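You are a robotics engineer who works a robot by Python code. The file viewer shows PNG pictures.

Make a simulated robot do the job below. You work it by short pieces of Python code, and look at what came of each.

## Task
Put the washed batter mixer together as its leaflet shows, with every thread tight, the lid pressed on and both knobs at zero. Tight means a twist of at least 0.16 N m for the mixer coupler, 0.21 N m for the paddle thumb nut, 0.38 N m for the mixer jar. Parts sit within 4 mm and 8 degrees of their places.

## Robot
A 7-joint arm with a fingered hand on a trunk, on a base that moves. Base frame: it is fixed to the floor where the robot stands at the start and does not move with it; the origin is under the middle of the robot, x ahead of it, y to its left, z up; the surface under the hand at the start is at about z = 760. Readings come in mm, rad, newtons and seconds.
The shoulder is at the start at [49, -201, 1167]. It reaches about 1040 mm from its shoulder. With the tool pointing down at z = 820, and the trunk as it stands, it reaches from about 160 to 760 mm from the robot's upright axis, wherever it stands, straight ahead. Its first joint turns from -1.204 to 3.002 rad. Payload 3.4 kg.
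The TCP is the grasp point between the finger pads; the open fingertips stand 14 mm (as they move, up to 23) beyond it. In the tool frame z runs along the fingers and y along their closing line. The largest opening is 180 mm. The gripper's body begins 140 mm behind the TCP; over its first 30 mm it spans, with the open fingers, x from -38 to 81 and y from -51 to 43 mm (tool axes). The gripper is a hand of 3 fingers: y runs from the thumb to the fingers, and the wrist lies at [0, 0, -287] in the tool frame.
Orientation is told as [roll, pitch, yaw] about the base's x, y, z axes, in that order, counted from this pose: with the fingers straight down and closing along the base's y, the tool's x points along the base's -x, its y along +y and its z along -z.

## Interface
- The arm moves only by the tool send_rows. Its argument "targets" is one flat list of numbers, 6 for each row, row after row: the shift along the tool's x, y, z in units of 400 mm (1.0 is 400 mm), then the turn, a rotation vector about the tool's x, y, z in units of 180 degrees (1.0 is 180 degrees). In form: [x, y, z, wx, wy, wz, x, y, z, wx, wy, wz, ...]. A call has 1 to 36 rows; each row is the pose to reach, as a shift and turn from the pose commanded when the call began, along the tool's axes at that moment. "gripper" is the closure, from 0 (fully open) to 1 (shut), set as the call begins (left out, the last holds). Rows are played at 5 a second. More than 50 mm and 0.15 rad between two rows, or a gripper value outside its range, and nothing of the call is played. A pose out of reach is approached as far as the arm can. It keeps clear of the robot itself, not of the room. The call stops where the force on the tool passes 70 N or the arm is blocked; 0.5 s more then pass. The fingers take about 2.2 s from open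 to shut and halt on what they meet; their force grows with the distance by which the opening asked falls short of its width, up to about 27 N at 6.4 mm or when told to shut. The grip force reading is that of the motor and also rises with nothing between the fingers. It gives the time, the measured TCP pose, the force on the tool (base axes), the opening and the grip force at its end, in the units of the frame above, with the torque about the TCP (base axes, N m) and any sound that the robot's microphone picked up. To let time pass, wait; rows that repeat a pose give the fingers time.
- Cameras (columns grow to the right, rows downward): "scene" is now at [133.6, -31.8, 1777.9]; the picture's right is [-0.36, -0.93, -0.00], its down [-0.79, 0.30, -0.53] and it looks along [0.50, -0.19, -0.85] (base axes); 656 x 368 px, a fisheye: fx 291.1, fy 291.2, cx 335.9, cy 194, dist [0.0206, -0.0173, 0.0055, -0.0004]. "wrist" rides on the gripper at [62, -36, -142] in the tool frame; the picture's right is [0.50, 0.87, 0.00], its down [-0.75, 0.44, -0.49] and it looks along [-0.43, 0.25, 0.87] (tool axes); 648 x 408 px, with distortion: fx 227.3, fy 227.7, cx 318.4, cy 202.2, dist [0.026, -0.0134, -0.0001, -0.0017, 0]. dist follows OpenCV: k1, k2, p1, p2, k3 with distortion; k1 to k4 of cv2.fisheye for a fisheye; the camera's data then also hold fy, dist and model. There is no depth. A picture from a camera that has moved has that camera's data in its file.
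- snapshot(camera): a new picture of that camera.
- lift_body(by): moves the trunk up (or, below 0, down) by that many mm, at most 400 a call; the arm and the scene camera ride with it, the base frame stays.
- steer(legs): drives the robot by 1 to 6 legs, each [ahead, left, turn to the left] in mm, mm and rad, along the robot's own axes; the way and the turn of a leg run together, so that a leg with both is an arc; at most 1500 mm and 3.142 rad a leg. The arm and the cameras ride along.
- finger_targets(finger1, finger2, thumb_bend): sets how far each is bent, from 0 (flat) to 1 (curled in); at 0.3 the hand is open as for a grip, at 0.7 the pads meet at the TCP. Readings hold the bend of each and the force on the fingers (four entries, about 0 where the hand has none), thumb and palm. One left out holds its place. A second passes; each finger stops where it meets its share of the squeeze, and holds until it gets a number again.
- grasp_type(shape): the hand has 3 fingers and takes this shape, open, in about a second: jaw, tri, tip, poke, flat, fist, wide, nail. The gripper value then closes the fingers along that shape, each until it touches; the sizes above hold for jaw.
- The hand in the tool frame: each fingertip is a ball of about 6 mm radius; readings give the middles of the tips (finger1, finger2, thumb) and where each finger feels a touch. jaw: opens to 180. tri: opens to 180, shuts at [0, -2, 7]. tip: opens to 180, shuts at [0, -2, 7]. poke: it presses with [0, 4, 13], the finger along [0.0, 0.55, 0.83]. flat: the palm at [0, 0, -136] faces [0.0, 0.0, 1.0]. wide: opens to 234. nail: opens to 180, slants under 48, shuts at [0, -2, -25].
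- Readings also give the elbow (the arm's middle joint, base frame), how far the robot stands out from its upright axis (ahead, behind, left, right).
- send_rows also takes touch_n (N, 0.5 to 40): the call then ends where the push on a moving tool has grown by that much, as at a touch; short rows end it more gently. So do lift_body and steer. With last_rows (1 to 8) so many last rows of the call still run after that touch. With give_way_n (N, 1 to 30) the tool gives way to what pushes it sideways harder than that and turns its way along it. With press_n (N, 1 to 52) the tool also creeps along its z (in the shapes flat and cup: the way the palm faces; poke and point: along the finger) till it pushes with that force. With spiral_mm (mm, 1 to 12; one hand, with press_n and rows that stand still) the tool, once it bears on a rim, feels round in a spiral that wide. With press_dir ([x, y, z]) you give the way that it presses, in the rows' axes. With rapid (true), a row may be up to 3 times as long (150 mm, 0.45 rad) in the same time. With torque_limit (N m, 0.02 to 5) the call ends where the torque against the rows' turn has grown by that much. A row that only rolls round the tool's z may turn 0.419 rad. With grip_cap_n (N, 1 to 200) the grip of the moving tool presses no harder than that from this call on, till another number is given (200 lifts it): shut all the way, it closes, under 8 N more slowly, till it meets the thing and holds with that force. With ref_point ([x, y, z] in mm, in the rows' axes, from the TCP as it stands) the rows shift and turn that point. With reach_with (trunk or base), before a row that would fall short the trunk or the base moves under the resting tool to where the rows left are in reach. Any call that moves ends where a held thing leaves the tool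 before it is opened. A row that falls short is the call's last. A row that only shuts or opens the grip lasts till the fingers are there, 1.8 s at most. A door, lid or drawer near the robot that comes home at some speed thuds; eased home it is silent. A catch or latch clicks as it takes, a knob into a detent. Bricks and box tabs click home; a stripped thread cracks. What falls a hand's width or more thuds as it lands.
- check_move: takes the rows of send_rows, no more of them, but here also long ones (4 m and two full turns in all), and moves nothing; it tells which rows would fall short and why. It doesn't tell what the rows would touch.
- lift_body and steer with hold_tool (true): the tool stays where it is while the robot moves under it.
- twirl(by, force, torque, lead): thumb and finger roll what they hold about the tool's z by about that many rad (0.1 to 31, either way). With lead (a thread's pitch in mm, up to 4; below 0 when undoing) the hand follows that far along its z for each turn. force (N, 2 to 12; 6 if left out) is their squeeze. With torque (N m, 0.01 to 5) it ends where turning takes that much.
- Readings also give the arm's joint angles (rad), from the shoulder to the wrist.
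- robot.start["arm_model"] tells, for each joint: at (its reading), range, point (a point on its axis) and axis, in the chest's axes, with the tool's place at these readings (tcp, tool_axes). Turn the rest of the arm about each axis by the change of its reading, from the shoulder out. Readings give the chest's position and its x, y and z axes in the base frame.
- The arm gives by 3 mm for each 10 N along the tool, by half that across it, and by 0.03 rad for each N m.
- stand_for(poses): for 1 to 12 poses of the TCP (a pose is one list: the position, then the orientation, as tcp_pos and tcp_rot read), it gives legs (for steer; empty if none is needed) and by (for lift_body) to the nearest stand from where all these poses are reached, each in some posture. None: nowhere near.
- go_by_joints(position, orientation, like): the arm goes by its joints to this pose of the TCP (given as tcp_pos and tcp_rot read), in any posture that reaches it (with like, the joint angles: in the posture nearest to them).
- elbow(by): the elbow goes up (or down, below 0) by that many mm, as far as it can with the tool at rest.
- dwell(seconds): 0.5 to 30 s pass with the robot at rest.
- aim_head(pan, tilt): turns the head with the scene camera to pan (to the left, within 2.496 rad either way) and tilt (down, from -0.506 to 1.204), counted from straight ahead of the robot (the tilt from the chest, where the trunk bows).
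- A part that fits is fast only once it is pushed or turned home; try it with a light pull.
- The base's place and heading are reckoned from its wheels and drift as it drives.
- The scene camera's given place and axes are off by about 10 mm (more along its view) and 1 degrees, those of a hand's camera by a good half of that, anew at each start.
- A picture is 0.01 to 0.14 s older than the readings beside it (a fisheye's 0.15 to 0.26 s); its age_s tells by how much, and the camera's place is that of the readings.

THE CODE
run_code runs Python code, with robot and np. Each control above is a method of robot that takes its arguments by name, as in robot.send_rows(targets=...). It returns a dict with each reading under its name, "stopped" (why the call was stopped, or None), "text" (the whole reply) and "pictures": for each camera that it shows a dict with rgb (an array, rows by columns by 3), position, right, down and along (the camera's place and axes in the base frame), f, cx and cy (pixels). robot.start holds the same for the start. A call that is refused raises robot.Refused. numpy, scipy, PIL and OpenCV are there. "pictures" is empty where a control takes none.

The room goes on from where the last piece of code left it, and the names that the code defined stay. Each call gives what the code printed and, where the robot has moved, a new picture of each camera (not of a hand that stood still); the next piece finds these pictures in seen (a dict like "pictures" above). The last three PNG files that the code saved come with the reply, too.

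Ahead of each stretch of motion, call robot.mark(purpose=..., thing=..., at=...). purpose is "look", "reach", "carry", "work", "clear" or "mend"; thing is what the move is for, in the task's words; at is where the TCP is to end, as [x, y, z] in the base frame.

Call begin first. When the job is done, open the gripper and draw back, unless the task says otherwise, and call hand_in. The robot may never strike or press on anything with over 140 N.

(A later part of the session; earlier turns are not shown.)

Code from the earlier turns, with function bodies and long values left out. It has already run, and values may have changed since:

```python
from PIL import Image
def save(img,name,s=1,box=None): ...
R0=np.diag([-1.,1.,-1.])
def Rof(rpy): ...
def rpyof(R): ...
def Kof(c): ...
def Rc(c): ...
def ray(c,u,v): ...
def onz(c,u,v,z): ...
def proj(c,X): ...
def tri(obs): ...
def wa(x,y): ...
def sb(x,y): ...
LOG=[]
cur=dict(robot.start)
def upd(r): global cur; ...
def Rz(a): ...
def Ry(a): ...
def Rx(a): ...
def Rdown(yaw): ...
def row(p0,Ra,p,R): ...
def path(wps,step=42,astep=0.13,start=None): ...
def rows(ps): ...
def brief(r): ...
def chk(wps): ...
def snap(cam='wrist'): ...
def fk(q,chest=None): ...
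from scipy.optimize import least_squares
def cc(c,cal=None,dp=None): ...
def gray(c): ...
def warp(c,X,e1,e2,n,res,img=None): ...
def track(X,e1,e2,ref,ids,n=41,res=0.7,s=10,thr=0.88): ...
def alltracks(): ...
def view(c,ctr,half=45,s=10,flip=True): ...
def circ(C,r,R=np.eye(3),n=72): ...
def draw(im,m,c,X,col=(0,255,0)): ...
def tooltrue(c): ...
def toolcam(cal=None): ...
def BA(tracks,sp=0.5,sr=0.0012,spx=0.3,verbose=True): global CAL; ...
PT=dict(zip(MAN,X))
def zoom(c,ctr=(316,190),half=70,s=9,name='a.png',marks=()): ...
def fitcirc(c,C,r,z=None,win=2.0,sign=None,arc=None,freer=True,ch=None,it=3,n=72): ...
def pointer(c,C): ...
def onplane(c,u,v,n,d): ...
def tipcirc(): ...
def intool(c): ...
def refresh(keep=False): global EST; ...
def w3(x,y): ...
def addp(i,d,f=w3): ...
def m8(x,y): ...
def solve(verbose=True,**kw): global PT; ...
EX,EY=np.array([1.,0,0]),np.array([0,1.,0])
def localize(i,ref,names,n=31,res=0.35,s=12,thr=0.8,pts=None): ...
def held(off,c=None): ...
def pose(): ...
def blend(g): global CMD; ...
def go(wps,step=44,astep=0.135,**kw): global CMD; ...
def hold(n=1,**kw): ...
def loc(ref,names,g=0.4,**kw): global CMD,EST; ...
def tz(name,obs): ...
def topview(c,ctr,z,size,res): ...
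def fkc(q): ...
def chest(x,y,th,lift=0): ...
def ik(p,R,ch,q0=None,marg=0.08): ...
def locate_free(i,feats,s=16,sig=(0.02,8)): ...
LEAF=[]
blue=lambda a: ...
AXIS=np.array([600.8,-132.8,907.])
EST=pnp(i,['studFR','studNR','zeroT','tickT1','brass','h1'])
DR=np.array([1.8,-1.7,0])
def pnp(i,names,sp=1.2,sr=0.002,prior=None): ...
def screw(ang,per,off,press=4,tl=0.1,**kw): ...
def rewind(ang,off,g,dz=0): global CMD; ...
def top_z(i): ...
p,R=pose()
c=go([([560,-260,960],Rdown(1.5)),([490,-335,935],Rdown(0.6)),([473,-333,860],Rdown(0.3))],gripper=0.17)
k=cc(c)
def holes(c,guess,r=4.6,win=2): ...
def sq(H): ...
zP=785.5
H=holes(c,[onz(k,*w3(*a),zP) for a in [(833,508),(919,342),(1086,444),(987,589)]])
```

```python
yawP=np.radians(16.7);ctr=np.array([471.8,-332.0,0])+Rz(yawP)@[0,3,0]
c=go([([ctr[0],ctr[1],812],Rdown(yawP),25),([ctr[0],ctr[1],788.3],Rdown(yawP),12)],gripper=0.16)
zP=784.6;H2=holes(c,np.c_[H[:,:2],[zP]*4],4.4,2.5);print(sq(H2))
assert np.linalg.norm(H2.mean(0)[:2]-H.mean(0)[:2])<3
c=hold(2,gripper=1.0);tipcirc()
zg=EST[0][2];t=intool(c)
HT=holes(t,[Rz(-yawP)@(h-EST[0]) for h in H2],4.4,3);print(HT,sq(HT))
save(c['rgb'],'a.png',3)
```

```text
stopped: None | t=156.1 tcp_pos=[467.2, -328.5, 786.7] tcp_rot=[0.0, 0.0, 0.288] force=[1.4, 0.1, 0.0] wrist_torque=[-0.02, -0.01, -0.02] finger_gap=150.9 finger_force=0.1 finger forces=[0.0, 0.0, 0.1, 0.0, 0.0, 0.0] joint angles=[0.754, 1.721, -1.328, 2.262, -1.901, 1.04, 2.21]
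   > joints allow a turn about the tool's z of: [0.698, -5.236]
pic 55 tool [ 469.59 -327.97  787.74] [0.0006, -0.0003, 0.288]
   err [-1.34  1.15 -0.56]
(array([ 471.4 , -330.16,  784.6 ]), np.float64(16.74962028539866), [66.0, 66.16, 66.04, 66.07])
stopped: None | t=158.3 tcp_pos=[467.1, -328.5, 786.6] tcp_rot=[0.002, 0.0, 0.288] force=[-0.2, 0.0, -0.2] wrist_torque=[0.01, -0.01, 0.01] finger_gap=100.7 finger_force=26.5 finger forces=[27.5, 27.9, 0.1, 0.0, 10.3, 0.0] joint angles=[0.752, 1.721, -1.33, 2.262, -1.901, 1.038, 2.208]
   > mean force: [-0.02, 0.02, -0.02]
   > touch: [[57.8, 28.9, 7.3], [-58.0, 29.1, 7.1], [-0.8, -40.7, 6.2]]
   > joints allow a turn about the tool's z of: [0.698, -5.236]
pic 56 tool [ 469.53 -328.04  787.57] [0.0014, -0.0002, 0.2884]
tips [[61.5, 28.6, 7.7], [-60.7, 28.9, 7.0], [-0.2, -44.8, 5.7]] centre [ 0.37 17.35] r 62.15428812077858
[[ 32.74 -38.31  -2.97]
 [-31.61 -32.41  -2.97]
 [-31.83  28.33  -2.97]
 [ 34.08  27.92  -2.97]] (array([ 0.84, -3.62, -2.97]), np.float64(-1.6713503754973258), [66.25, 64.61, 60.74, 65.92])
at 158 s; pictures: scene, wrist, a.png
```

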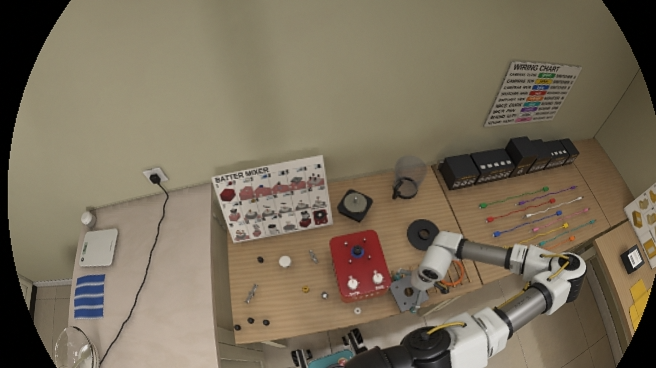

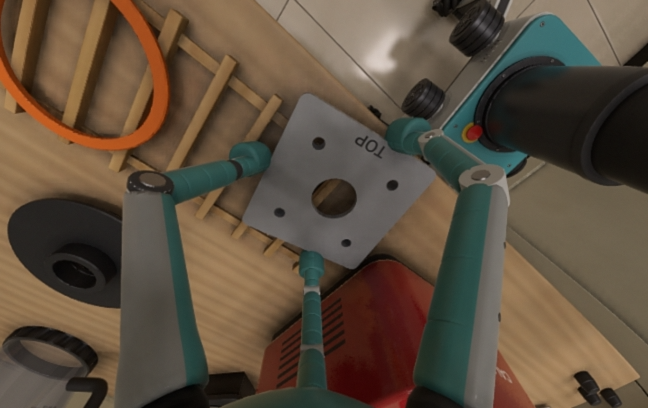

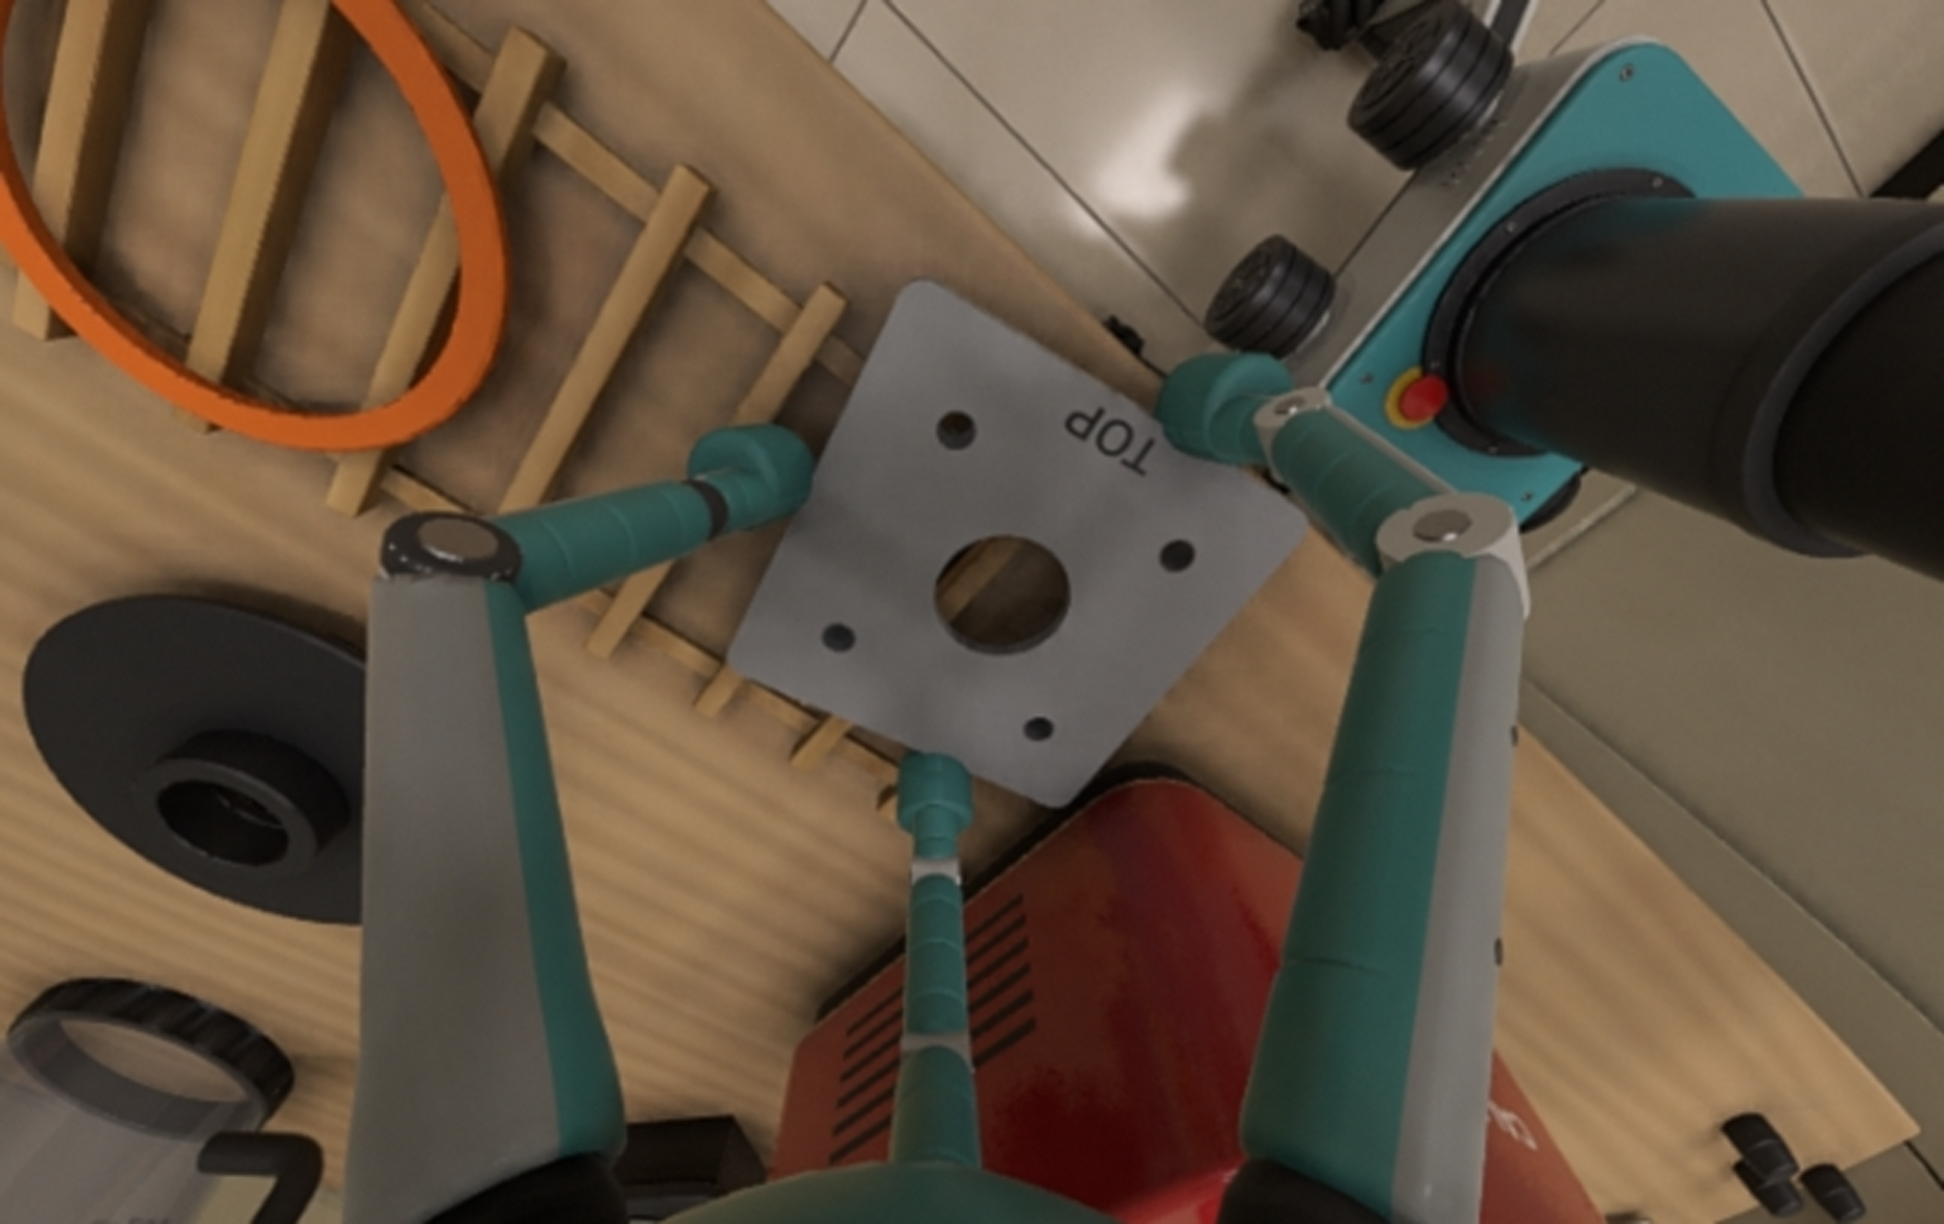

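```python
HT0=holes(t,[onz(t,*w3(*a),-3) for a in [(838,637),(956,429),(1177,555),(1038,729)]],4.4,2);print(HT0,sq(HT0))
robot.mark(purpose='carry',thing='grey plate',at=[603,-150,905])
p,R=pose()
c=go([(p+[0,-3,20],R,10),(p+[5,-15,70],R,25)]);tipcirc()
t=intool(c);HT=holes(t,HT0,4.4,2);print(HT,sq(HT))
```

```text
[[ 33.88 -15.66  -3.  ]
 [-32.41 -16.    -3.  ]
 [-33.    49.99  -3.  ]
 [ 32.97  50.24  -3.  ]] (array([ 0.36, 17.14, -3.  ]), np.float64(0.4530031805580433), [65.91, 66.3, 65.99, 65.96])
stopped: None | t=160.1 tcp_pos=[474.2, -346.0, 857.9] tcp_rot=[0.0, 0.001, 0.289] force=[0.6, -0.8, -1.8] wrist_torque=[-0.04, -0.04, 0.0] finger_gap=101.7 finger_force=27.0 finger forces=[29.8, 30.0, 0.1, 0.0, 2.6, 0.0] joint angles=[0.843, 1.873, -1.25, 2.314, -1.71, 1.124, 2.07]
   > touch: [[58.8, 30.7, 7.5], [-58.2, 32.1, 8.2], [-0.3, -40.6, 6.9]]
   > joints allow a turn about the tool's z of: [0.873, -5.061]
pic 57 tool [ 474.98 -344.89  858.12] [-0.0017, 0.0003, 0.2905]
   err [-0.49 -1.17  0.02]
tips [[61.2, 31.2, 8.8], [-61.6, 31.5, 7.8], [0.1, -45.2, 6.9]] centre [-0.23 17.7 ] r 62.89947896226283
[[ 33.34 -14.45  -3.  ]
 [-32.79 -14.92  -3.  ]
 [-33.18  51.05  -3.  ]
 [ 32.6   51.44  -3.  ]] (array([-0.01, 18.28, -3.  ]), np.float64(0.43188724958056846), [65.89, 66.13, 65.97, 65.79])
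at 160 s; pictures: scene, wrist
```

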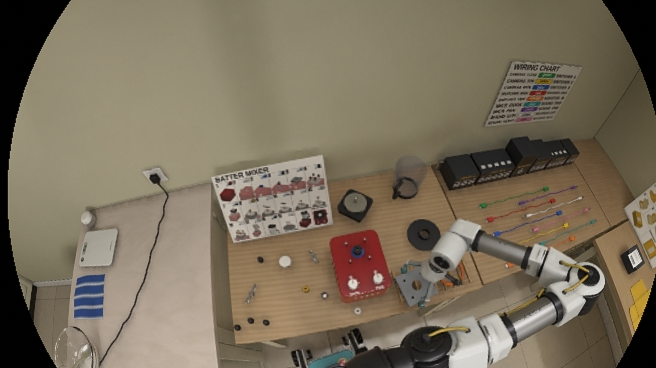

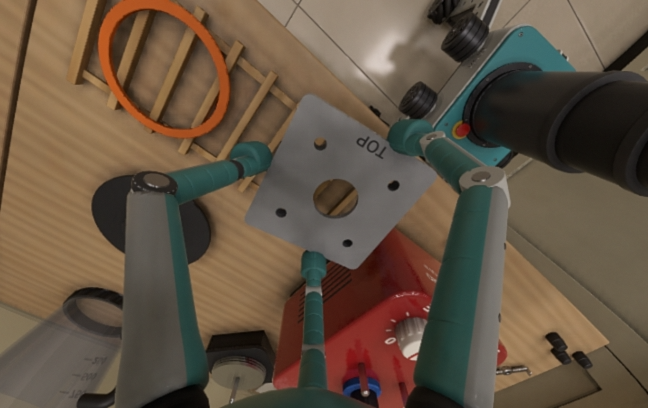

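```python
OFF=sq(HT)[0];yaw=np.radians(6.8)
tg=np.r_[(AXIS+DR-Rz(yaw)@OFF)[:2],946]
p,R=pose()
c=go([(p+[10,-3,75],R,28),([520,-300,968],Rdown(0.22),30),(tg+[-5,-10,20],Rdown(yaw),32),(tg,Rdown(yaw),11)],gripper=1.0);tipcirc()
t=intool(c);HT=holes(t,HT,4.4,2);print(HT,sq(HT));save(c['rgb'],'a.png',3)
```

```text
stopped: None | t=163.7 tcp_pos=[604.0, -154.3, 946.6] tcp_rot=[-0.004, -0.003, 0.113] force=[-0.4, 0.3, -1.3] wrist_torque=[-0.03, -0.01, -0.03] finger_gap=101.3 finger_force=27.4 finger forces=[30.0, 30.3, 0.0, 0.0, 2.4, 0.0] joint angles=[1.079, 1.086, -0.925, 2.051, -1.723, 1.829, 2.599]
   > touch: [[58.3, 31.8, 8.1], [-57.9, 32.5, 8.5], [-0.6, -39.5, 6.5]]
   > joints allow a turn about the tool's z of: [0.349, -5.585]
pic 58 tool [ 603.19 -153.42  948.4 ] [-0.0038, -0.0038, 0.1146]
   err [-1.58 -0.77  2.4 ]
tips [[61.7, 32.1, 8.1], [-61.6, 31.5, 7.8], [0.4, -43.3, 7.3]] centre [ 0.11 19.55] r 62.855143018918604
[[ 33.1  -14.26  -3.  ]
 [-32.72 -14.29  -3.  ]
 [-32.9   51.55  -3.  ]
 [ 32.89  51.58  -3.  ]] (array([ 0.09, 18.65, -3.  ]), np.float64(0.09812610789021646), [65.85, 65.82, 65.84, 65.8])
at 164 s; pictures: scene, wrist, a.png
```

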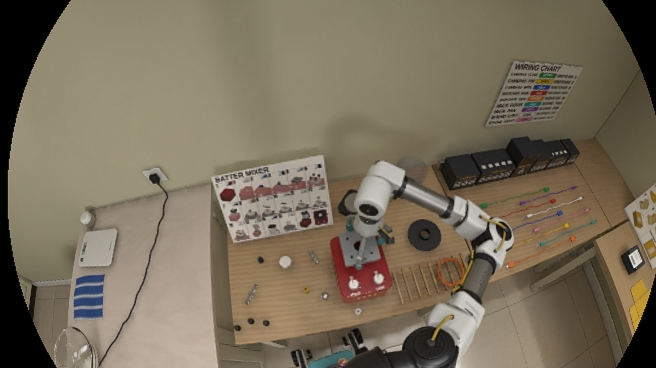

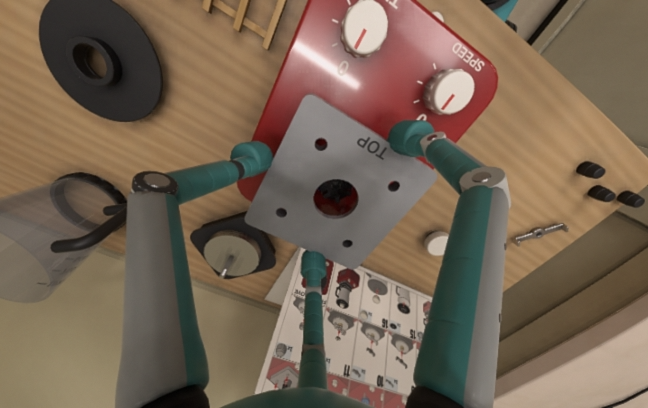

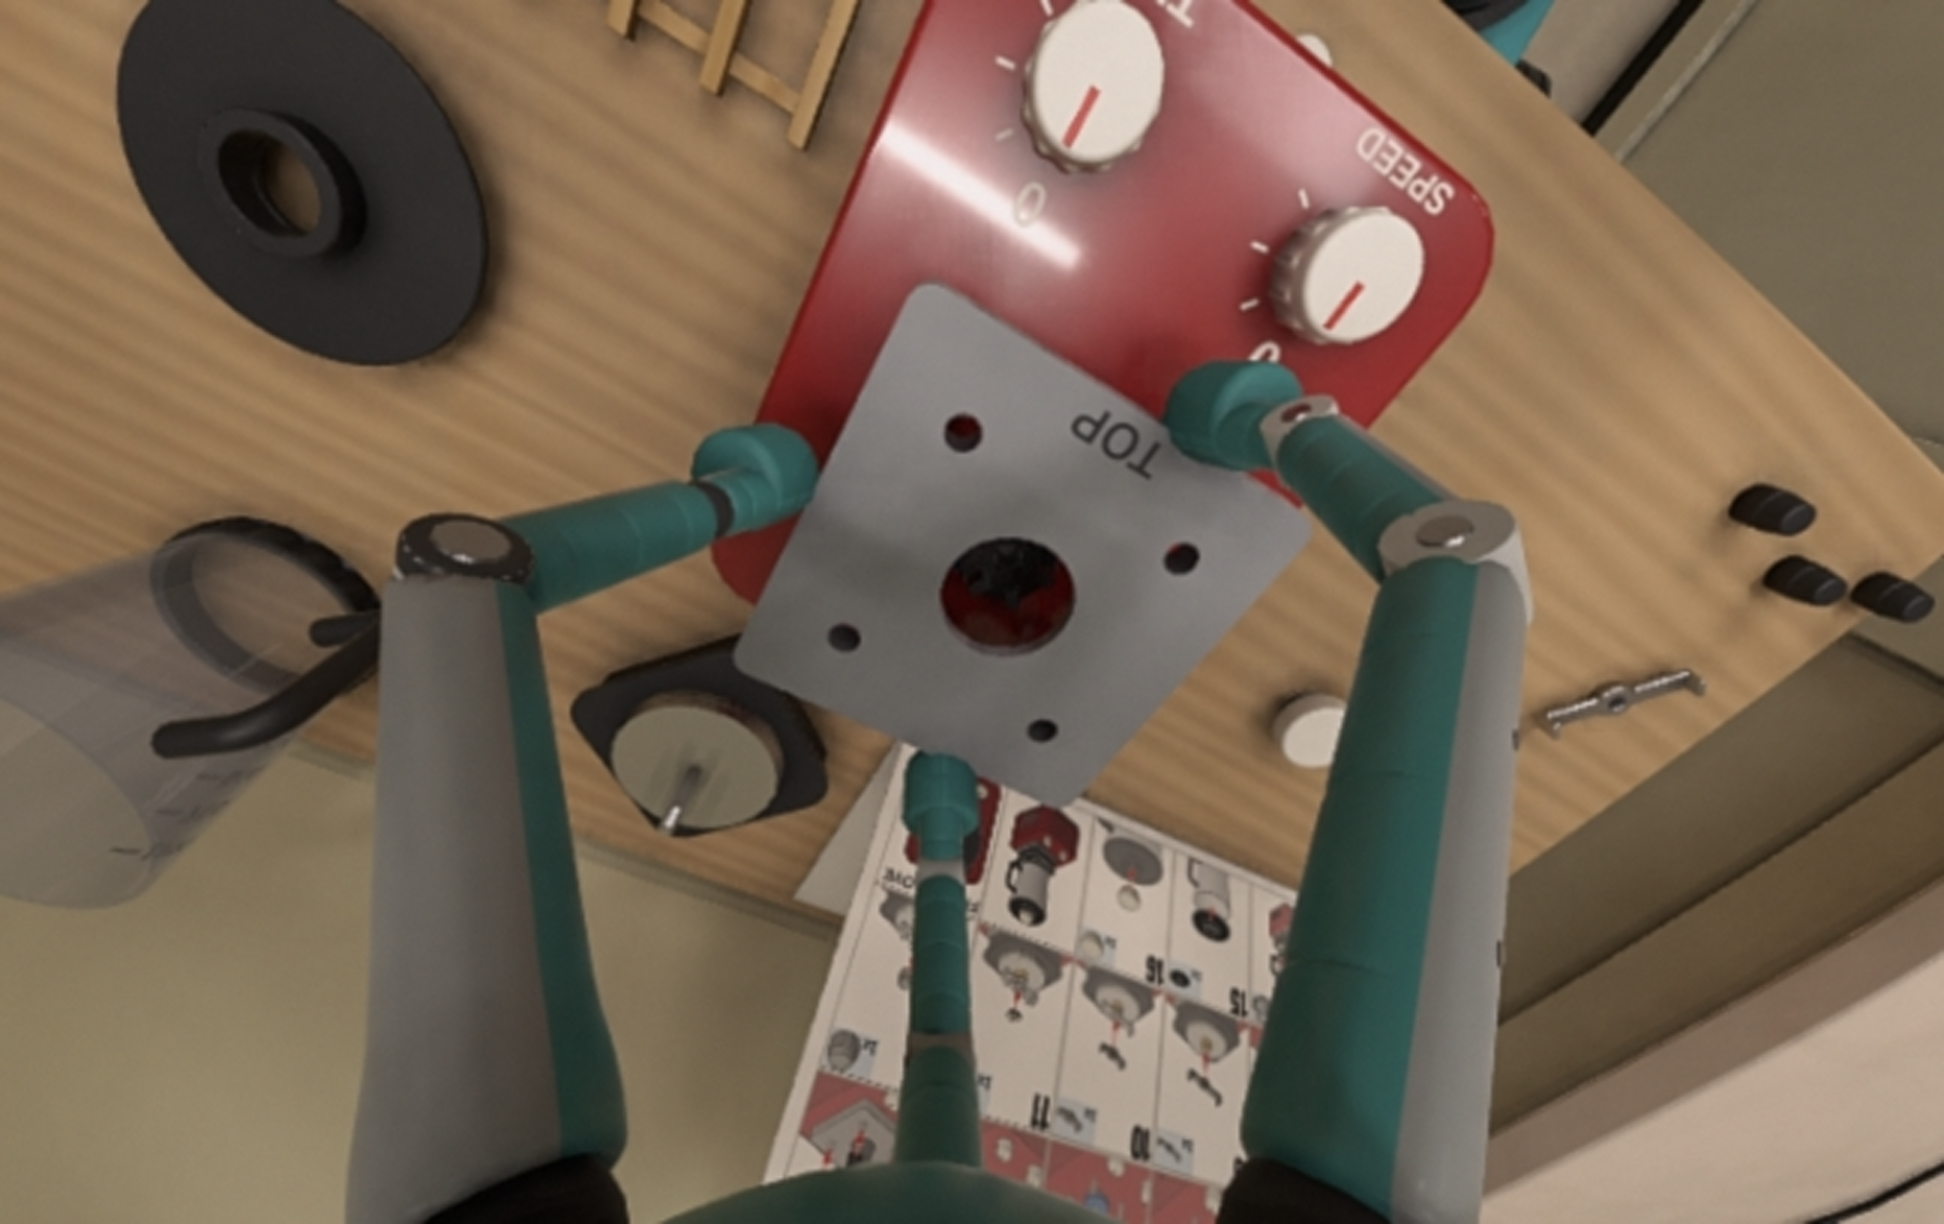

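```python
k=cc(LOG[5]);PT['tickS1']=onz(k,*m8(477,813),886.6);PT['tickS2']=onz(k,*m8(446,917),886.6);PT['tickS3']=onz(k,*m8(359,986),886.6);PT['tSPEED']=onz(k,*m8(175,990),886.6)
BASEF=[(PT[n],EX,EY,r,0.35) for n,r in [('zeroT',5),('zeroS',5),('tickT1',5),('tickS1',5),('tickS2',5),('tickS3',5),('tSPEED',5),('kS',43),('kT',43)]]
def locate(i,feats,leaf=True,s=12,thr=0.8,show=True,prior=None):
    prior=-DR if prior is None else prior
    c=LOG[i];c['dp']=np.r_[0,0,0,prior]
    for it in range(2):
        obs=[]
        for X,e1,e2,ref,res in feats:
            o=track(np.array(X),e1,e2,ref,[i],n=31,res=res,s=s,thr=thr)
            if i in o: obs.append((X,o[i],0.25))
        nb=len(obs)
        if leaf:
            for X,e1,e2,ref in LEAF:
                o=track(np.array(X),e1,e2,ref,[i],n=35,res=0.8,s=8,thr=0.88)
                if i in o: obs.append((X,o[i],0.5))
        X=np.array([o[0] for o in obs]);U=np.array([o[1] for o in obs]);sg=np.array([o[2] for o in obs])[:,None]
        f=lambda dp:np.r_[((proj(cc(c,None,dp),X)-U)/sg).ravel(),dp[:3]/0.002,(dp[3:]-prior)/1.2]
        s_=least_squares(f,c['dp'],loss='cauchy',f_scale=1.5,x_scale=[.001]*3+[1]*3);c['dp']=s_.x
    res=s_.fun[:-6].reshape(-1,2)*sg
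    if show: print('locate',nb,len(obs)-nb,np.degrees(s_.x[:3]),s_.x[3:],np.round(np.linalg.norm(res[:nb],axis=1),1))
    return tooltrue(c)
def plate_err(c):
    p,R=tooltrue(c);Hh=np.array([p+R@R0@(h+[0,0,-12]) for h in HT]);m,a,_=sq(Hh);print('plate',m,a);return np.r_[(AXIS-m)[:2],0],np.radians(7.3-a)
locate(len(LOG)-1,BASEF);d,da=plate_err(c);print(d,np.degrees(da))
p,R=pose();p=0.5*(p+EST[0]);
pp,RR=pose();R2=Rz(da)@Rdown(rpyof(EST[1])[2])
c=go([(pp+d*0.8+[0,0,-3],Rz(da)@RR),(pp+d*0.8+[0,0,-16],Rz(da)@RR,4)],touch_n=3)
t=intool(c);HT=holes(t,HT,4.4,1.5);print(sq(HT))
locate(len(LOG)-1,BASEF);d,da=plate_err(c);print(d,np.degrees(da));zoom(c,(335,190),80,8)
```

```text
locate 3 22 [-0.12 -0.01 -0.1 ] [ 0.   0.5 -0.4] [0.3 0.2 1.9]
plate [ 601.25 -134.46  932.89] 6.567586262286002
[-0.45  1.66  0.  ] 0.7324137377139976
stopped: None | t=165.1 tcp_pos=[603.5, -151.3, 931.1] tcp_rot=[-0.005, -0.001, 0.13] force=[-0.7, 0.2, -1.8] wrist_torque=[-0.01, -0.03, 0.01] finger_gap=101.3 finger_force=26.7 finger forces=[30.1, 30.3, 0.0, 0.0, 2.4, 0.1] joint angles=[1.052, 1.084, -0.937, 2.049, -1.747, 1.803, 2.581]
   > touch: [[58.2, 31.9, 8.7], [-58.2, 31.3, 8.7], [0.2, -39.6, 7.5]]
   > joints allow a turn about the tool's z of: [0.349, -5.585]
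pic 59 tool [ 603.93 -152.5   931.23] [-0.0044, -0.003, 0.1303]
   err [ 0.07 -0.91  0.39]
(array([ 0.08, 18.64, -3.  ]), np.float64(0.12444555025380838), [65.89, 65.85, 65.85, 65.77])
locate 3 21 [-0.12 -0.02 -0.15] [-1.99  1.43  0.39] [0.2 0.2 1.6]
plate [ 599.7  -132.67  916.51] 7.438974644527997
[ 1.1  -0.13  0.  ] -0.13897464452799735
at 165 s; pictures: scene, wrist, a.png
```

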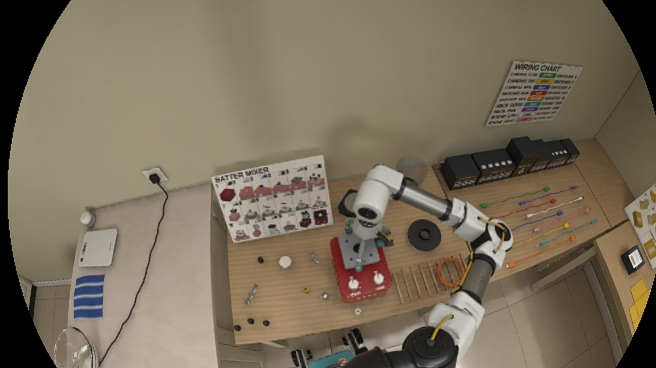

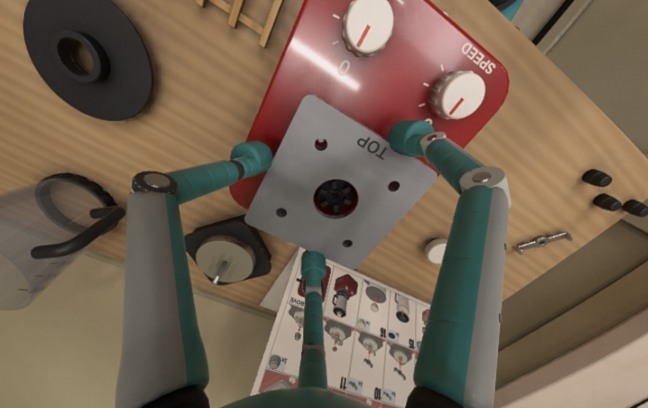

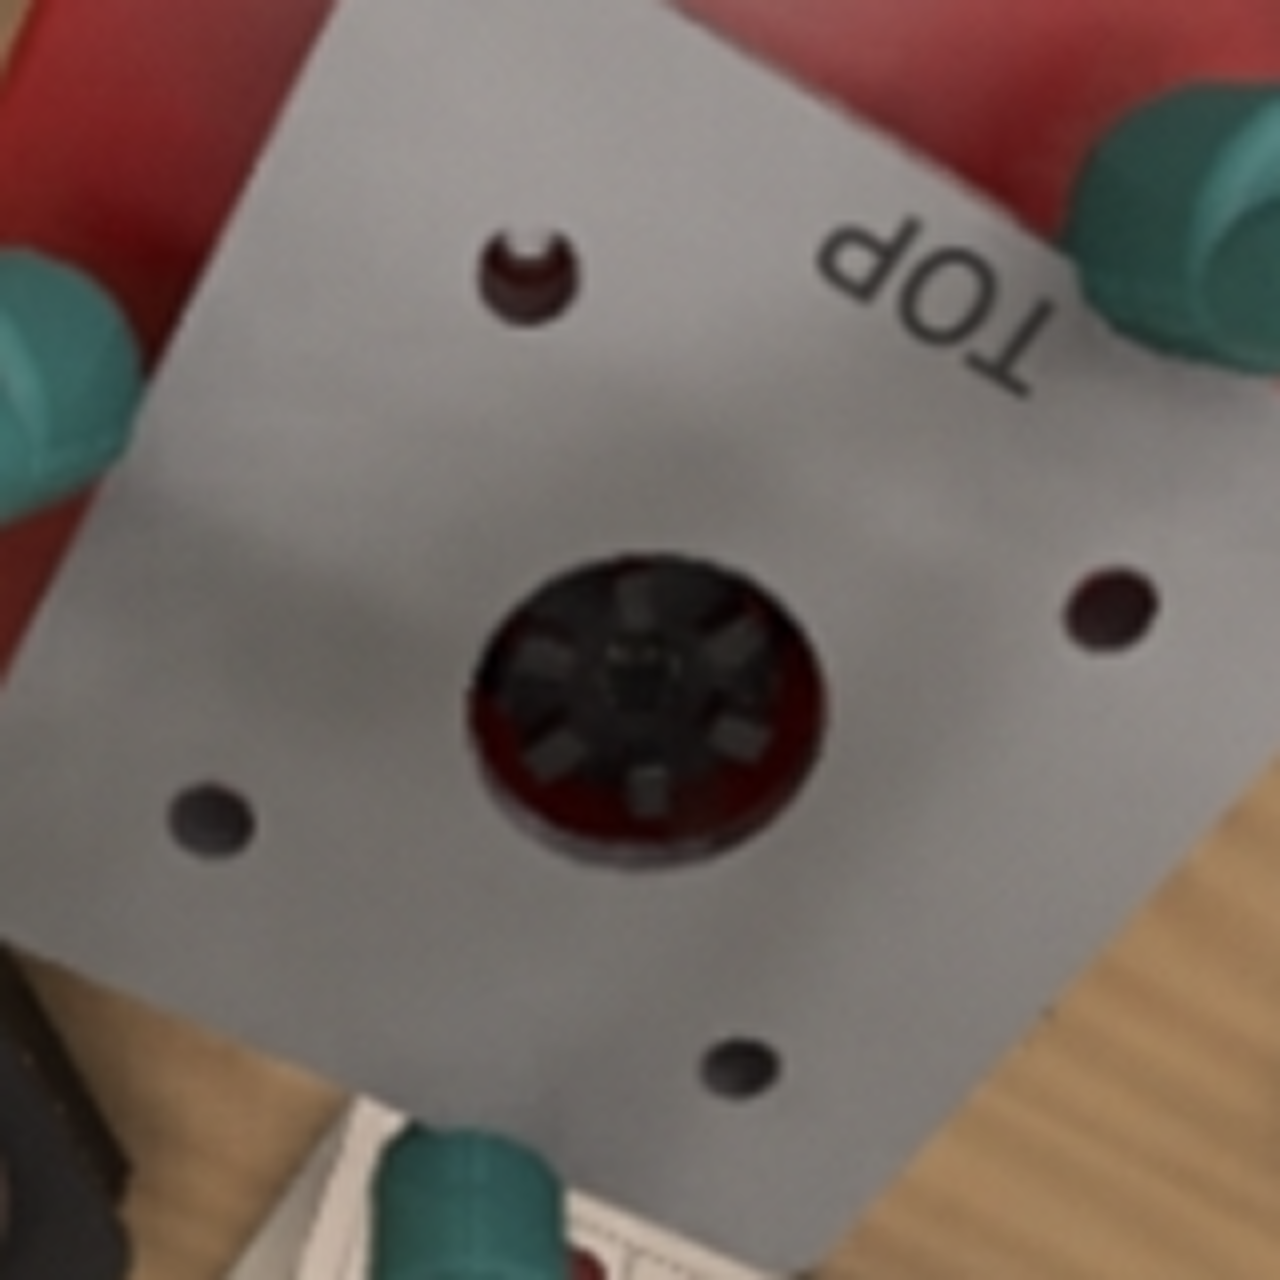

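```python
p,R=pose();d=d*0.8
c=go([(p+d+[0,0,-2],R),(p+d+[0,0,-33],R,3.5)],touch_n=4)
t=intool(c);print(sq(holes(t,HT,4.4,1.5)));tipcirc();zoom(c,(335,190),80,8)
```

```text
stopped: stopped in row 10: the force on the tool changed by as much as was asked; the commanded pose now lies on the row's line, as far along as the tool got | t=167.8 tcp_pos=[604.8, -152.3, 900.3] tcp_rot=[-0.002, -0.003, 0.13] force=[0.3, -0.1, -1.5] wrist_torque=[-0.03, 0.04, 0.01] finger_gap=101.0 finger_force=27.1 finger forces=[29.8, 30.3, 0.0, 0.0, 2.2, 0.0] joint angles=[1.002, 1.089, -0.956, 2.04, -1.794, 1.747, 2.566]
   > touch: [[57.7, 31.2, 7.7], [-58.0, 31.6, 7.2], [-0.1, -39.1, 6.7]]
   > joints allow a turn about the tool's z of: [0.349, -5.585]
   > stopped in row 10: the force on the tool changed by as much as was asked; the commanded pose now lies on the row's line, as far along as the tool got
pic 60 tool [ 605.43 -151.85  902.21] [-0.001, -0.0008, 0.1308]
   err [0.67 0.17 4.24]
(array([ 0.37, 19.02, -3.  ]), np.float64(-0.39722868747169776), [66.32, 65.41, 66.08, 66.78])
tips [[60.5, 32.1, 6.9], [-61.6, 31.5, 7.8], [0.4, -43.3, 7.3]] centre [-0.49 19.06] r 62.36596041748042
at 168 s; pictures: scene, wrist, a.png
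```

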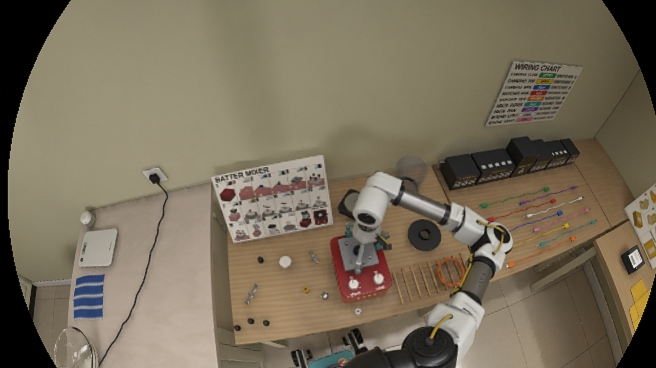

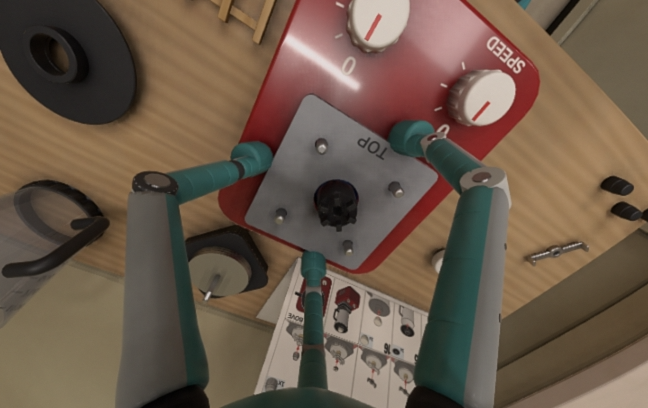

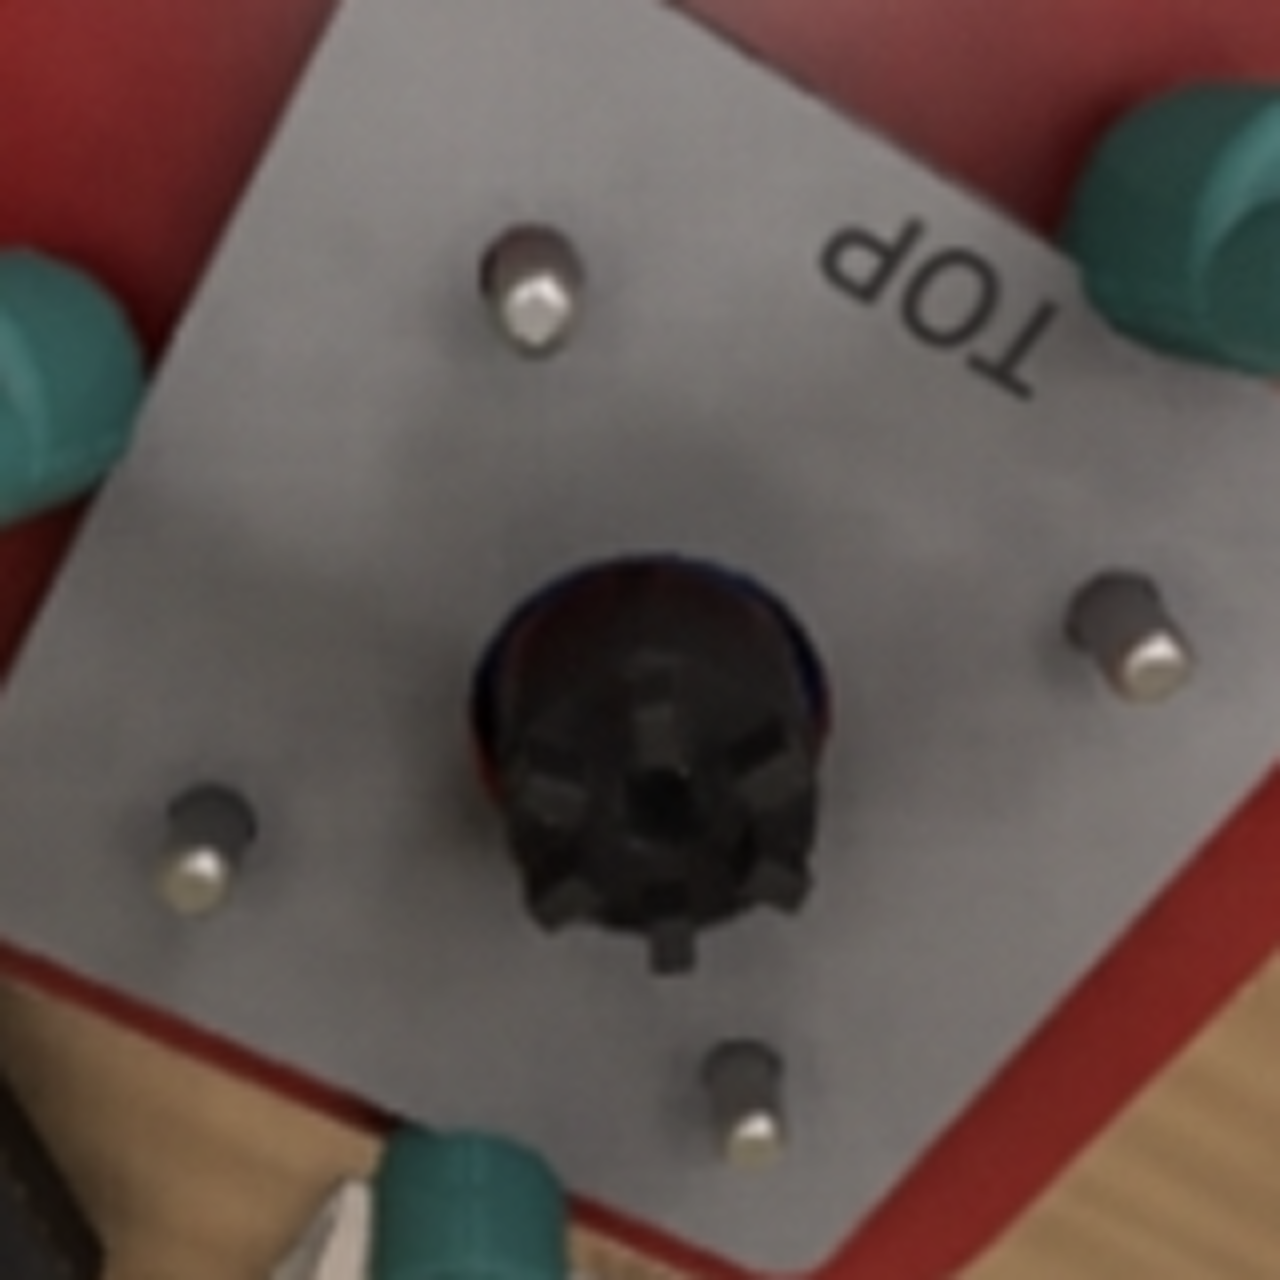

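```python
p,R=pose()
robot.mark(purpose='clear',thing='grey plate',at=list(p+[0,0,60]))
c=hold(1,gripper=0.2)
p,R=pose()
c=go([(p+[0,0,58],R,29)])
iPl=len(LOG)-1
ims=[]
for i,ctr in [(34,(245,290)),(17,(150,215)),(8,(550,290)),(23,(410,310)),(23,(405,122)),(34,(265,30))]:
    im,m,inv=view(LOG[i],ctr,50,6);ims.append(im)
Image.fromarray(np.vstack([np.hstack(ims[:3]),np.hstack(ims[3:])])).save('a.png')
```

```text
stopped: None | t=169.9 tcp_pos=[604.7, -152.4, 900.7] tcp_rot=[-0.004, -0.005, 0.13] force=[0.2, -0.6, -0.4] wrist_torque=[0.02, -0.03, 0.0] finger_gap=146.7 finger_force=0.1 finger forces=[0.0, 0.0, 0.0, 0.0, 0.1, 0.0] joint angles=[1.004, 1.089, -0.956, 2.042, -1.794, 1.749, 2.566]
   > mean force: [-0.1, -0.02, -0.09]
   > joints allow a turn about the tool's z of: [0.349, -5.585]
pic 61 tool [ 605.41 -151.94  902.62] [-0.0017, -0.0012, 0.1306]
stopped: None | t=171.3 tcp_pos=[604.5, -153.0, 961.0] tcp_rot=[-0.004, -0.005, 0.13] force=[-0.3, -0.4, -0.1] wrist_torque=[-0.03, -0.04, 0.05] finger_gap=146.7 finger_force=0.1 finger forces=[0.1, 0.0, 0.0, 0.0, 0.1, 0.0] joint angles=[1.096, 1.075, -0.904, 2.047, -1.702, 1.862, 2.59]
   > joints allow a turn about the tool's z of: [0.349, -5.585]
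pic 62 tool [ 604.28 -153.16  962.28] [-0.0034, -0.0016, 0.1311]
   err [-1.16 -1.31  2.06]
at 171 s; pictures: scene, wrist, a.png
```

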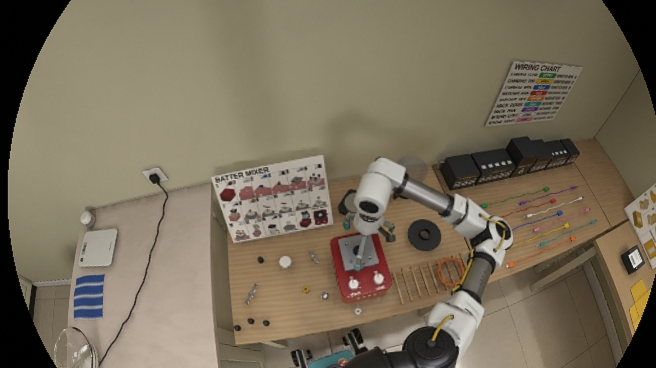

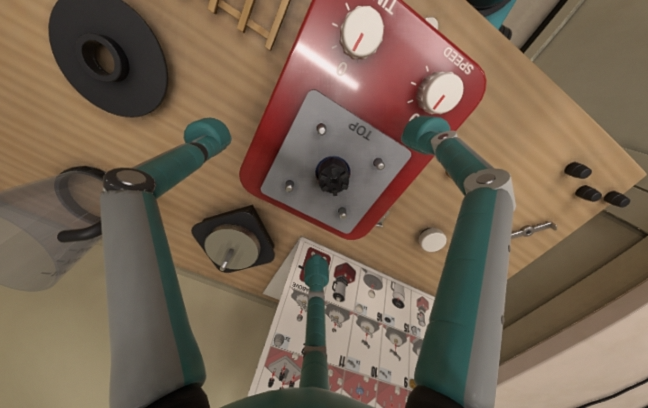

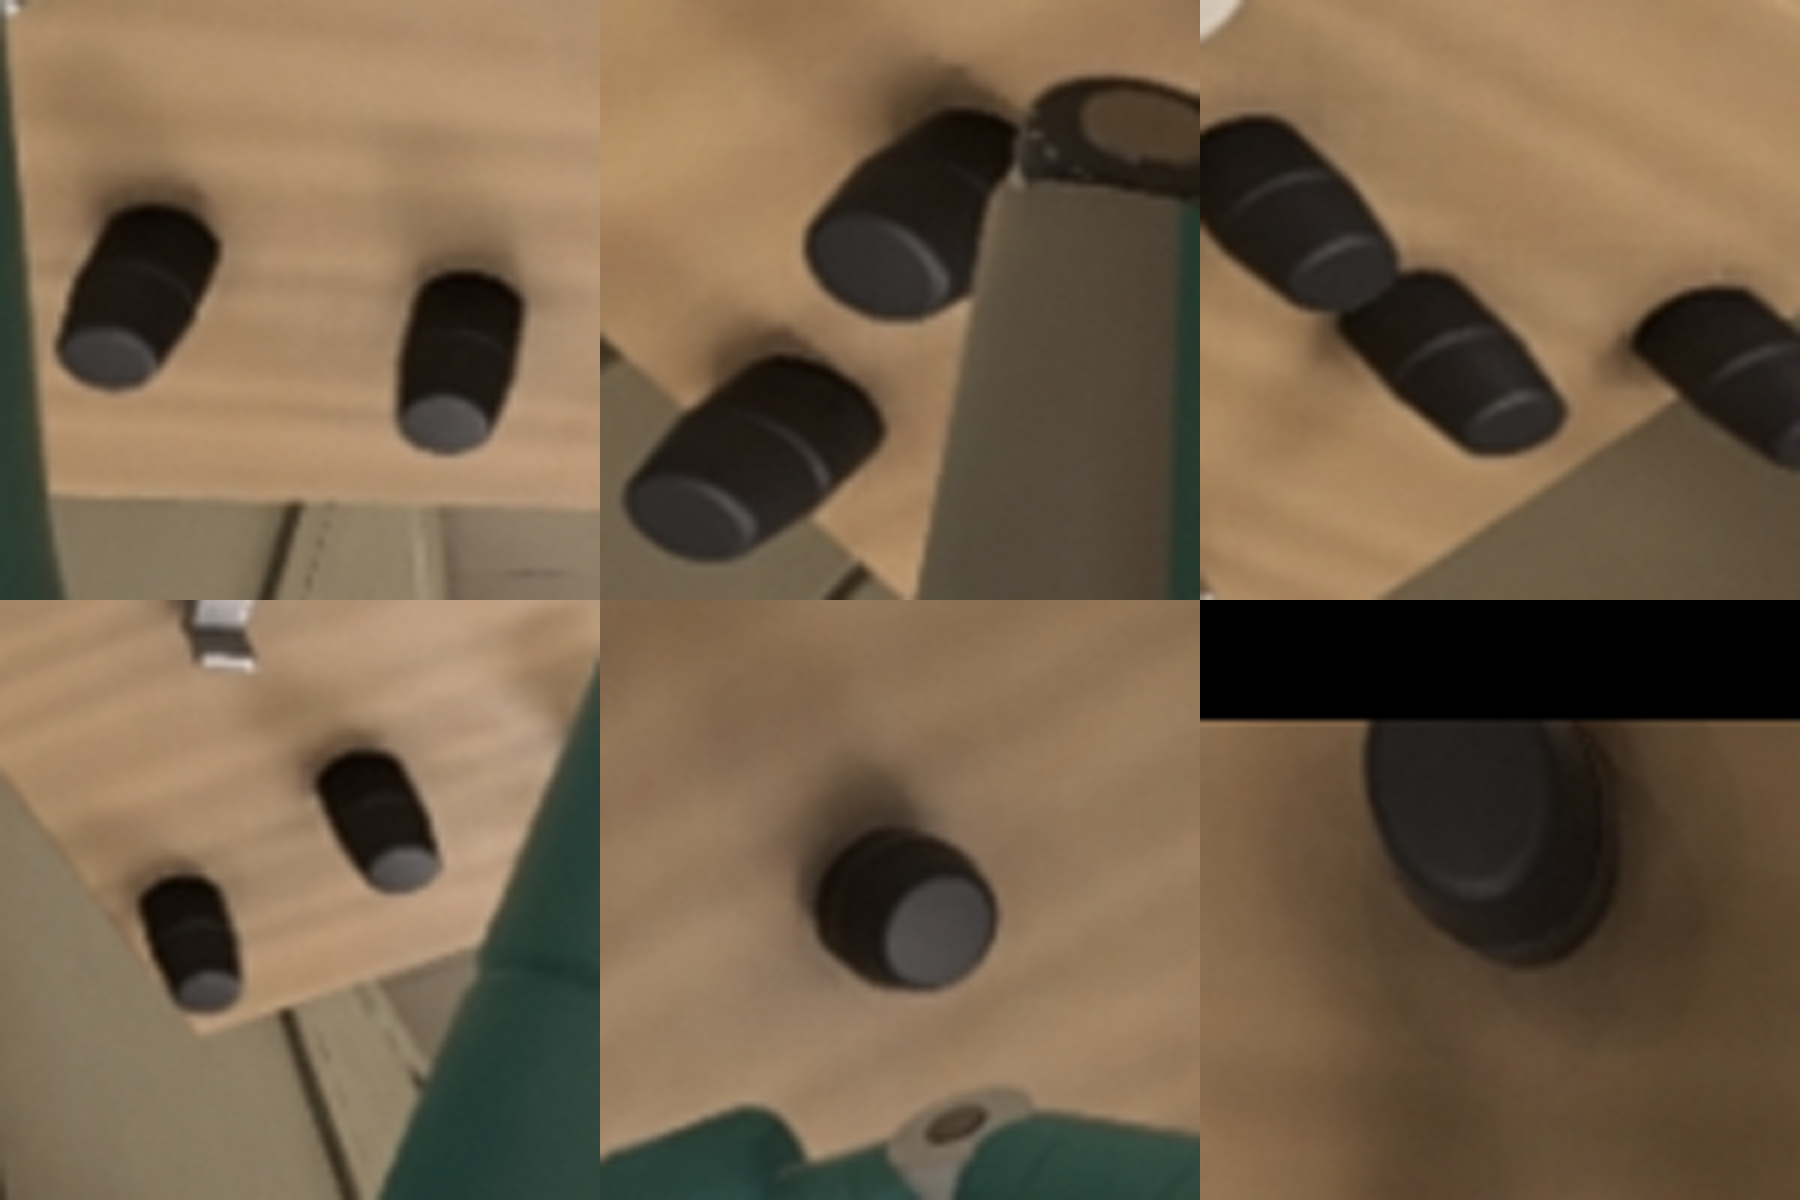

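```python
def mp(ctr,x,y): return (ctr[0]-50+((x%600)+.5)/6-.5,ctr[1]-50+((y%600)+.5)/6-.5)
N={}
N[1]=tz('n1',{17:mp((150,215),690,510),23:mp((410,310),208,990)})
N[2]=tz('n2',{34:mp((245,290),110,357),17:mp((150,215),880,265),8:mp((550,290),1512,423),23:mp((410,310),402,868)})
N[3]=tz('n3',{34:mp((245,290),445,423),8:mp((550,290),1345,272)})
N[4]=tz('n4',{23:mp((405,122),938,930),6:wa(1045,256),36:w3(1880,141)})
k=cc(LOG[34]);zN=793
for z,r in [(zN,8),(777,11),(761,11)]: pass
zoom(LOG[34],(245,290),50,12,marks=[circ([*N[j][:2],z],r) for j in (2,3) for z,r in [(N[j][2],8),(777,11),(761,11)]])
# counter's upper and lower edge as 3D lines from several views
def line3(obs):
    P_=[]
    for i,a,b in obs:
        k=cc(LOG[i]);n=np.cross(ray(k,*a),ray(k,*b));n/=np.linalg.norm(n);P_.append((n,n@k['position']))
    for x in (376,640):
        A=np.array([n[1:] for n,d in P_]);b=np.array([d-n[0]*x for n,d in P_]);s=np.linalg.lstsq(A,b,rcond=None)[0];print(x,s,A@s-b)
print('top');line3([(0,wa(895,160),wa(50,1224)),(5,wa(0,445),wa(815,35)),(23,w3(400,690),w3(890,1125)),(6,wa(0,205),wa(375,0))])
print('low');line3([(0,wa(893,200),wa(135,1224)),(5,wa(0,508),wa(812,90)),(23,w3(530,670),w3(905,1015)),(6,wa(0,305),wa(478,88))])
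```

```text
n1 [376.47 321.35 784.69] [array([-0.5,  0.7]), array([ 0. , -0.5])]
n2 [401.59 269.68 784.61] [array([-0.9,  0.9]), array([-0. ,  1.1]), array([-2.3, -0.7]), array([ 0. , -0.1])]
n3 [393.36 212.19 784.87] [array([-1.1,  1.4]), array([-2.3, -0.9])]
n4 [641.45 236.23 785.59] [array([0.1, 1.2]), array([0.4, 0.1]), array([-1.1,  1.5])]
top
376 [375.03 896.89] [ 4.35 -0.04 -5.6  -1.4 ]
640 [380.15 920.43] [-5.67 -4.58  5.55  4.79]
low
376 [359.6  874.53] [ 4.92  1.2  -5.43 -1.86]
640 [401.67 871.11] [ 0.61  2.05 -0.13 -1.62]
at 171 s; pictures: a.png
```

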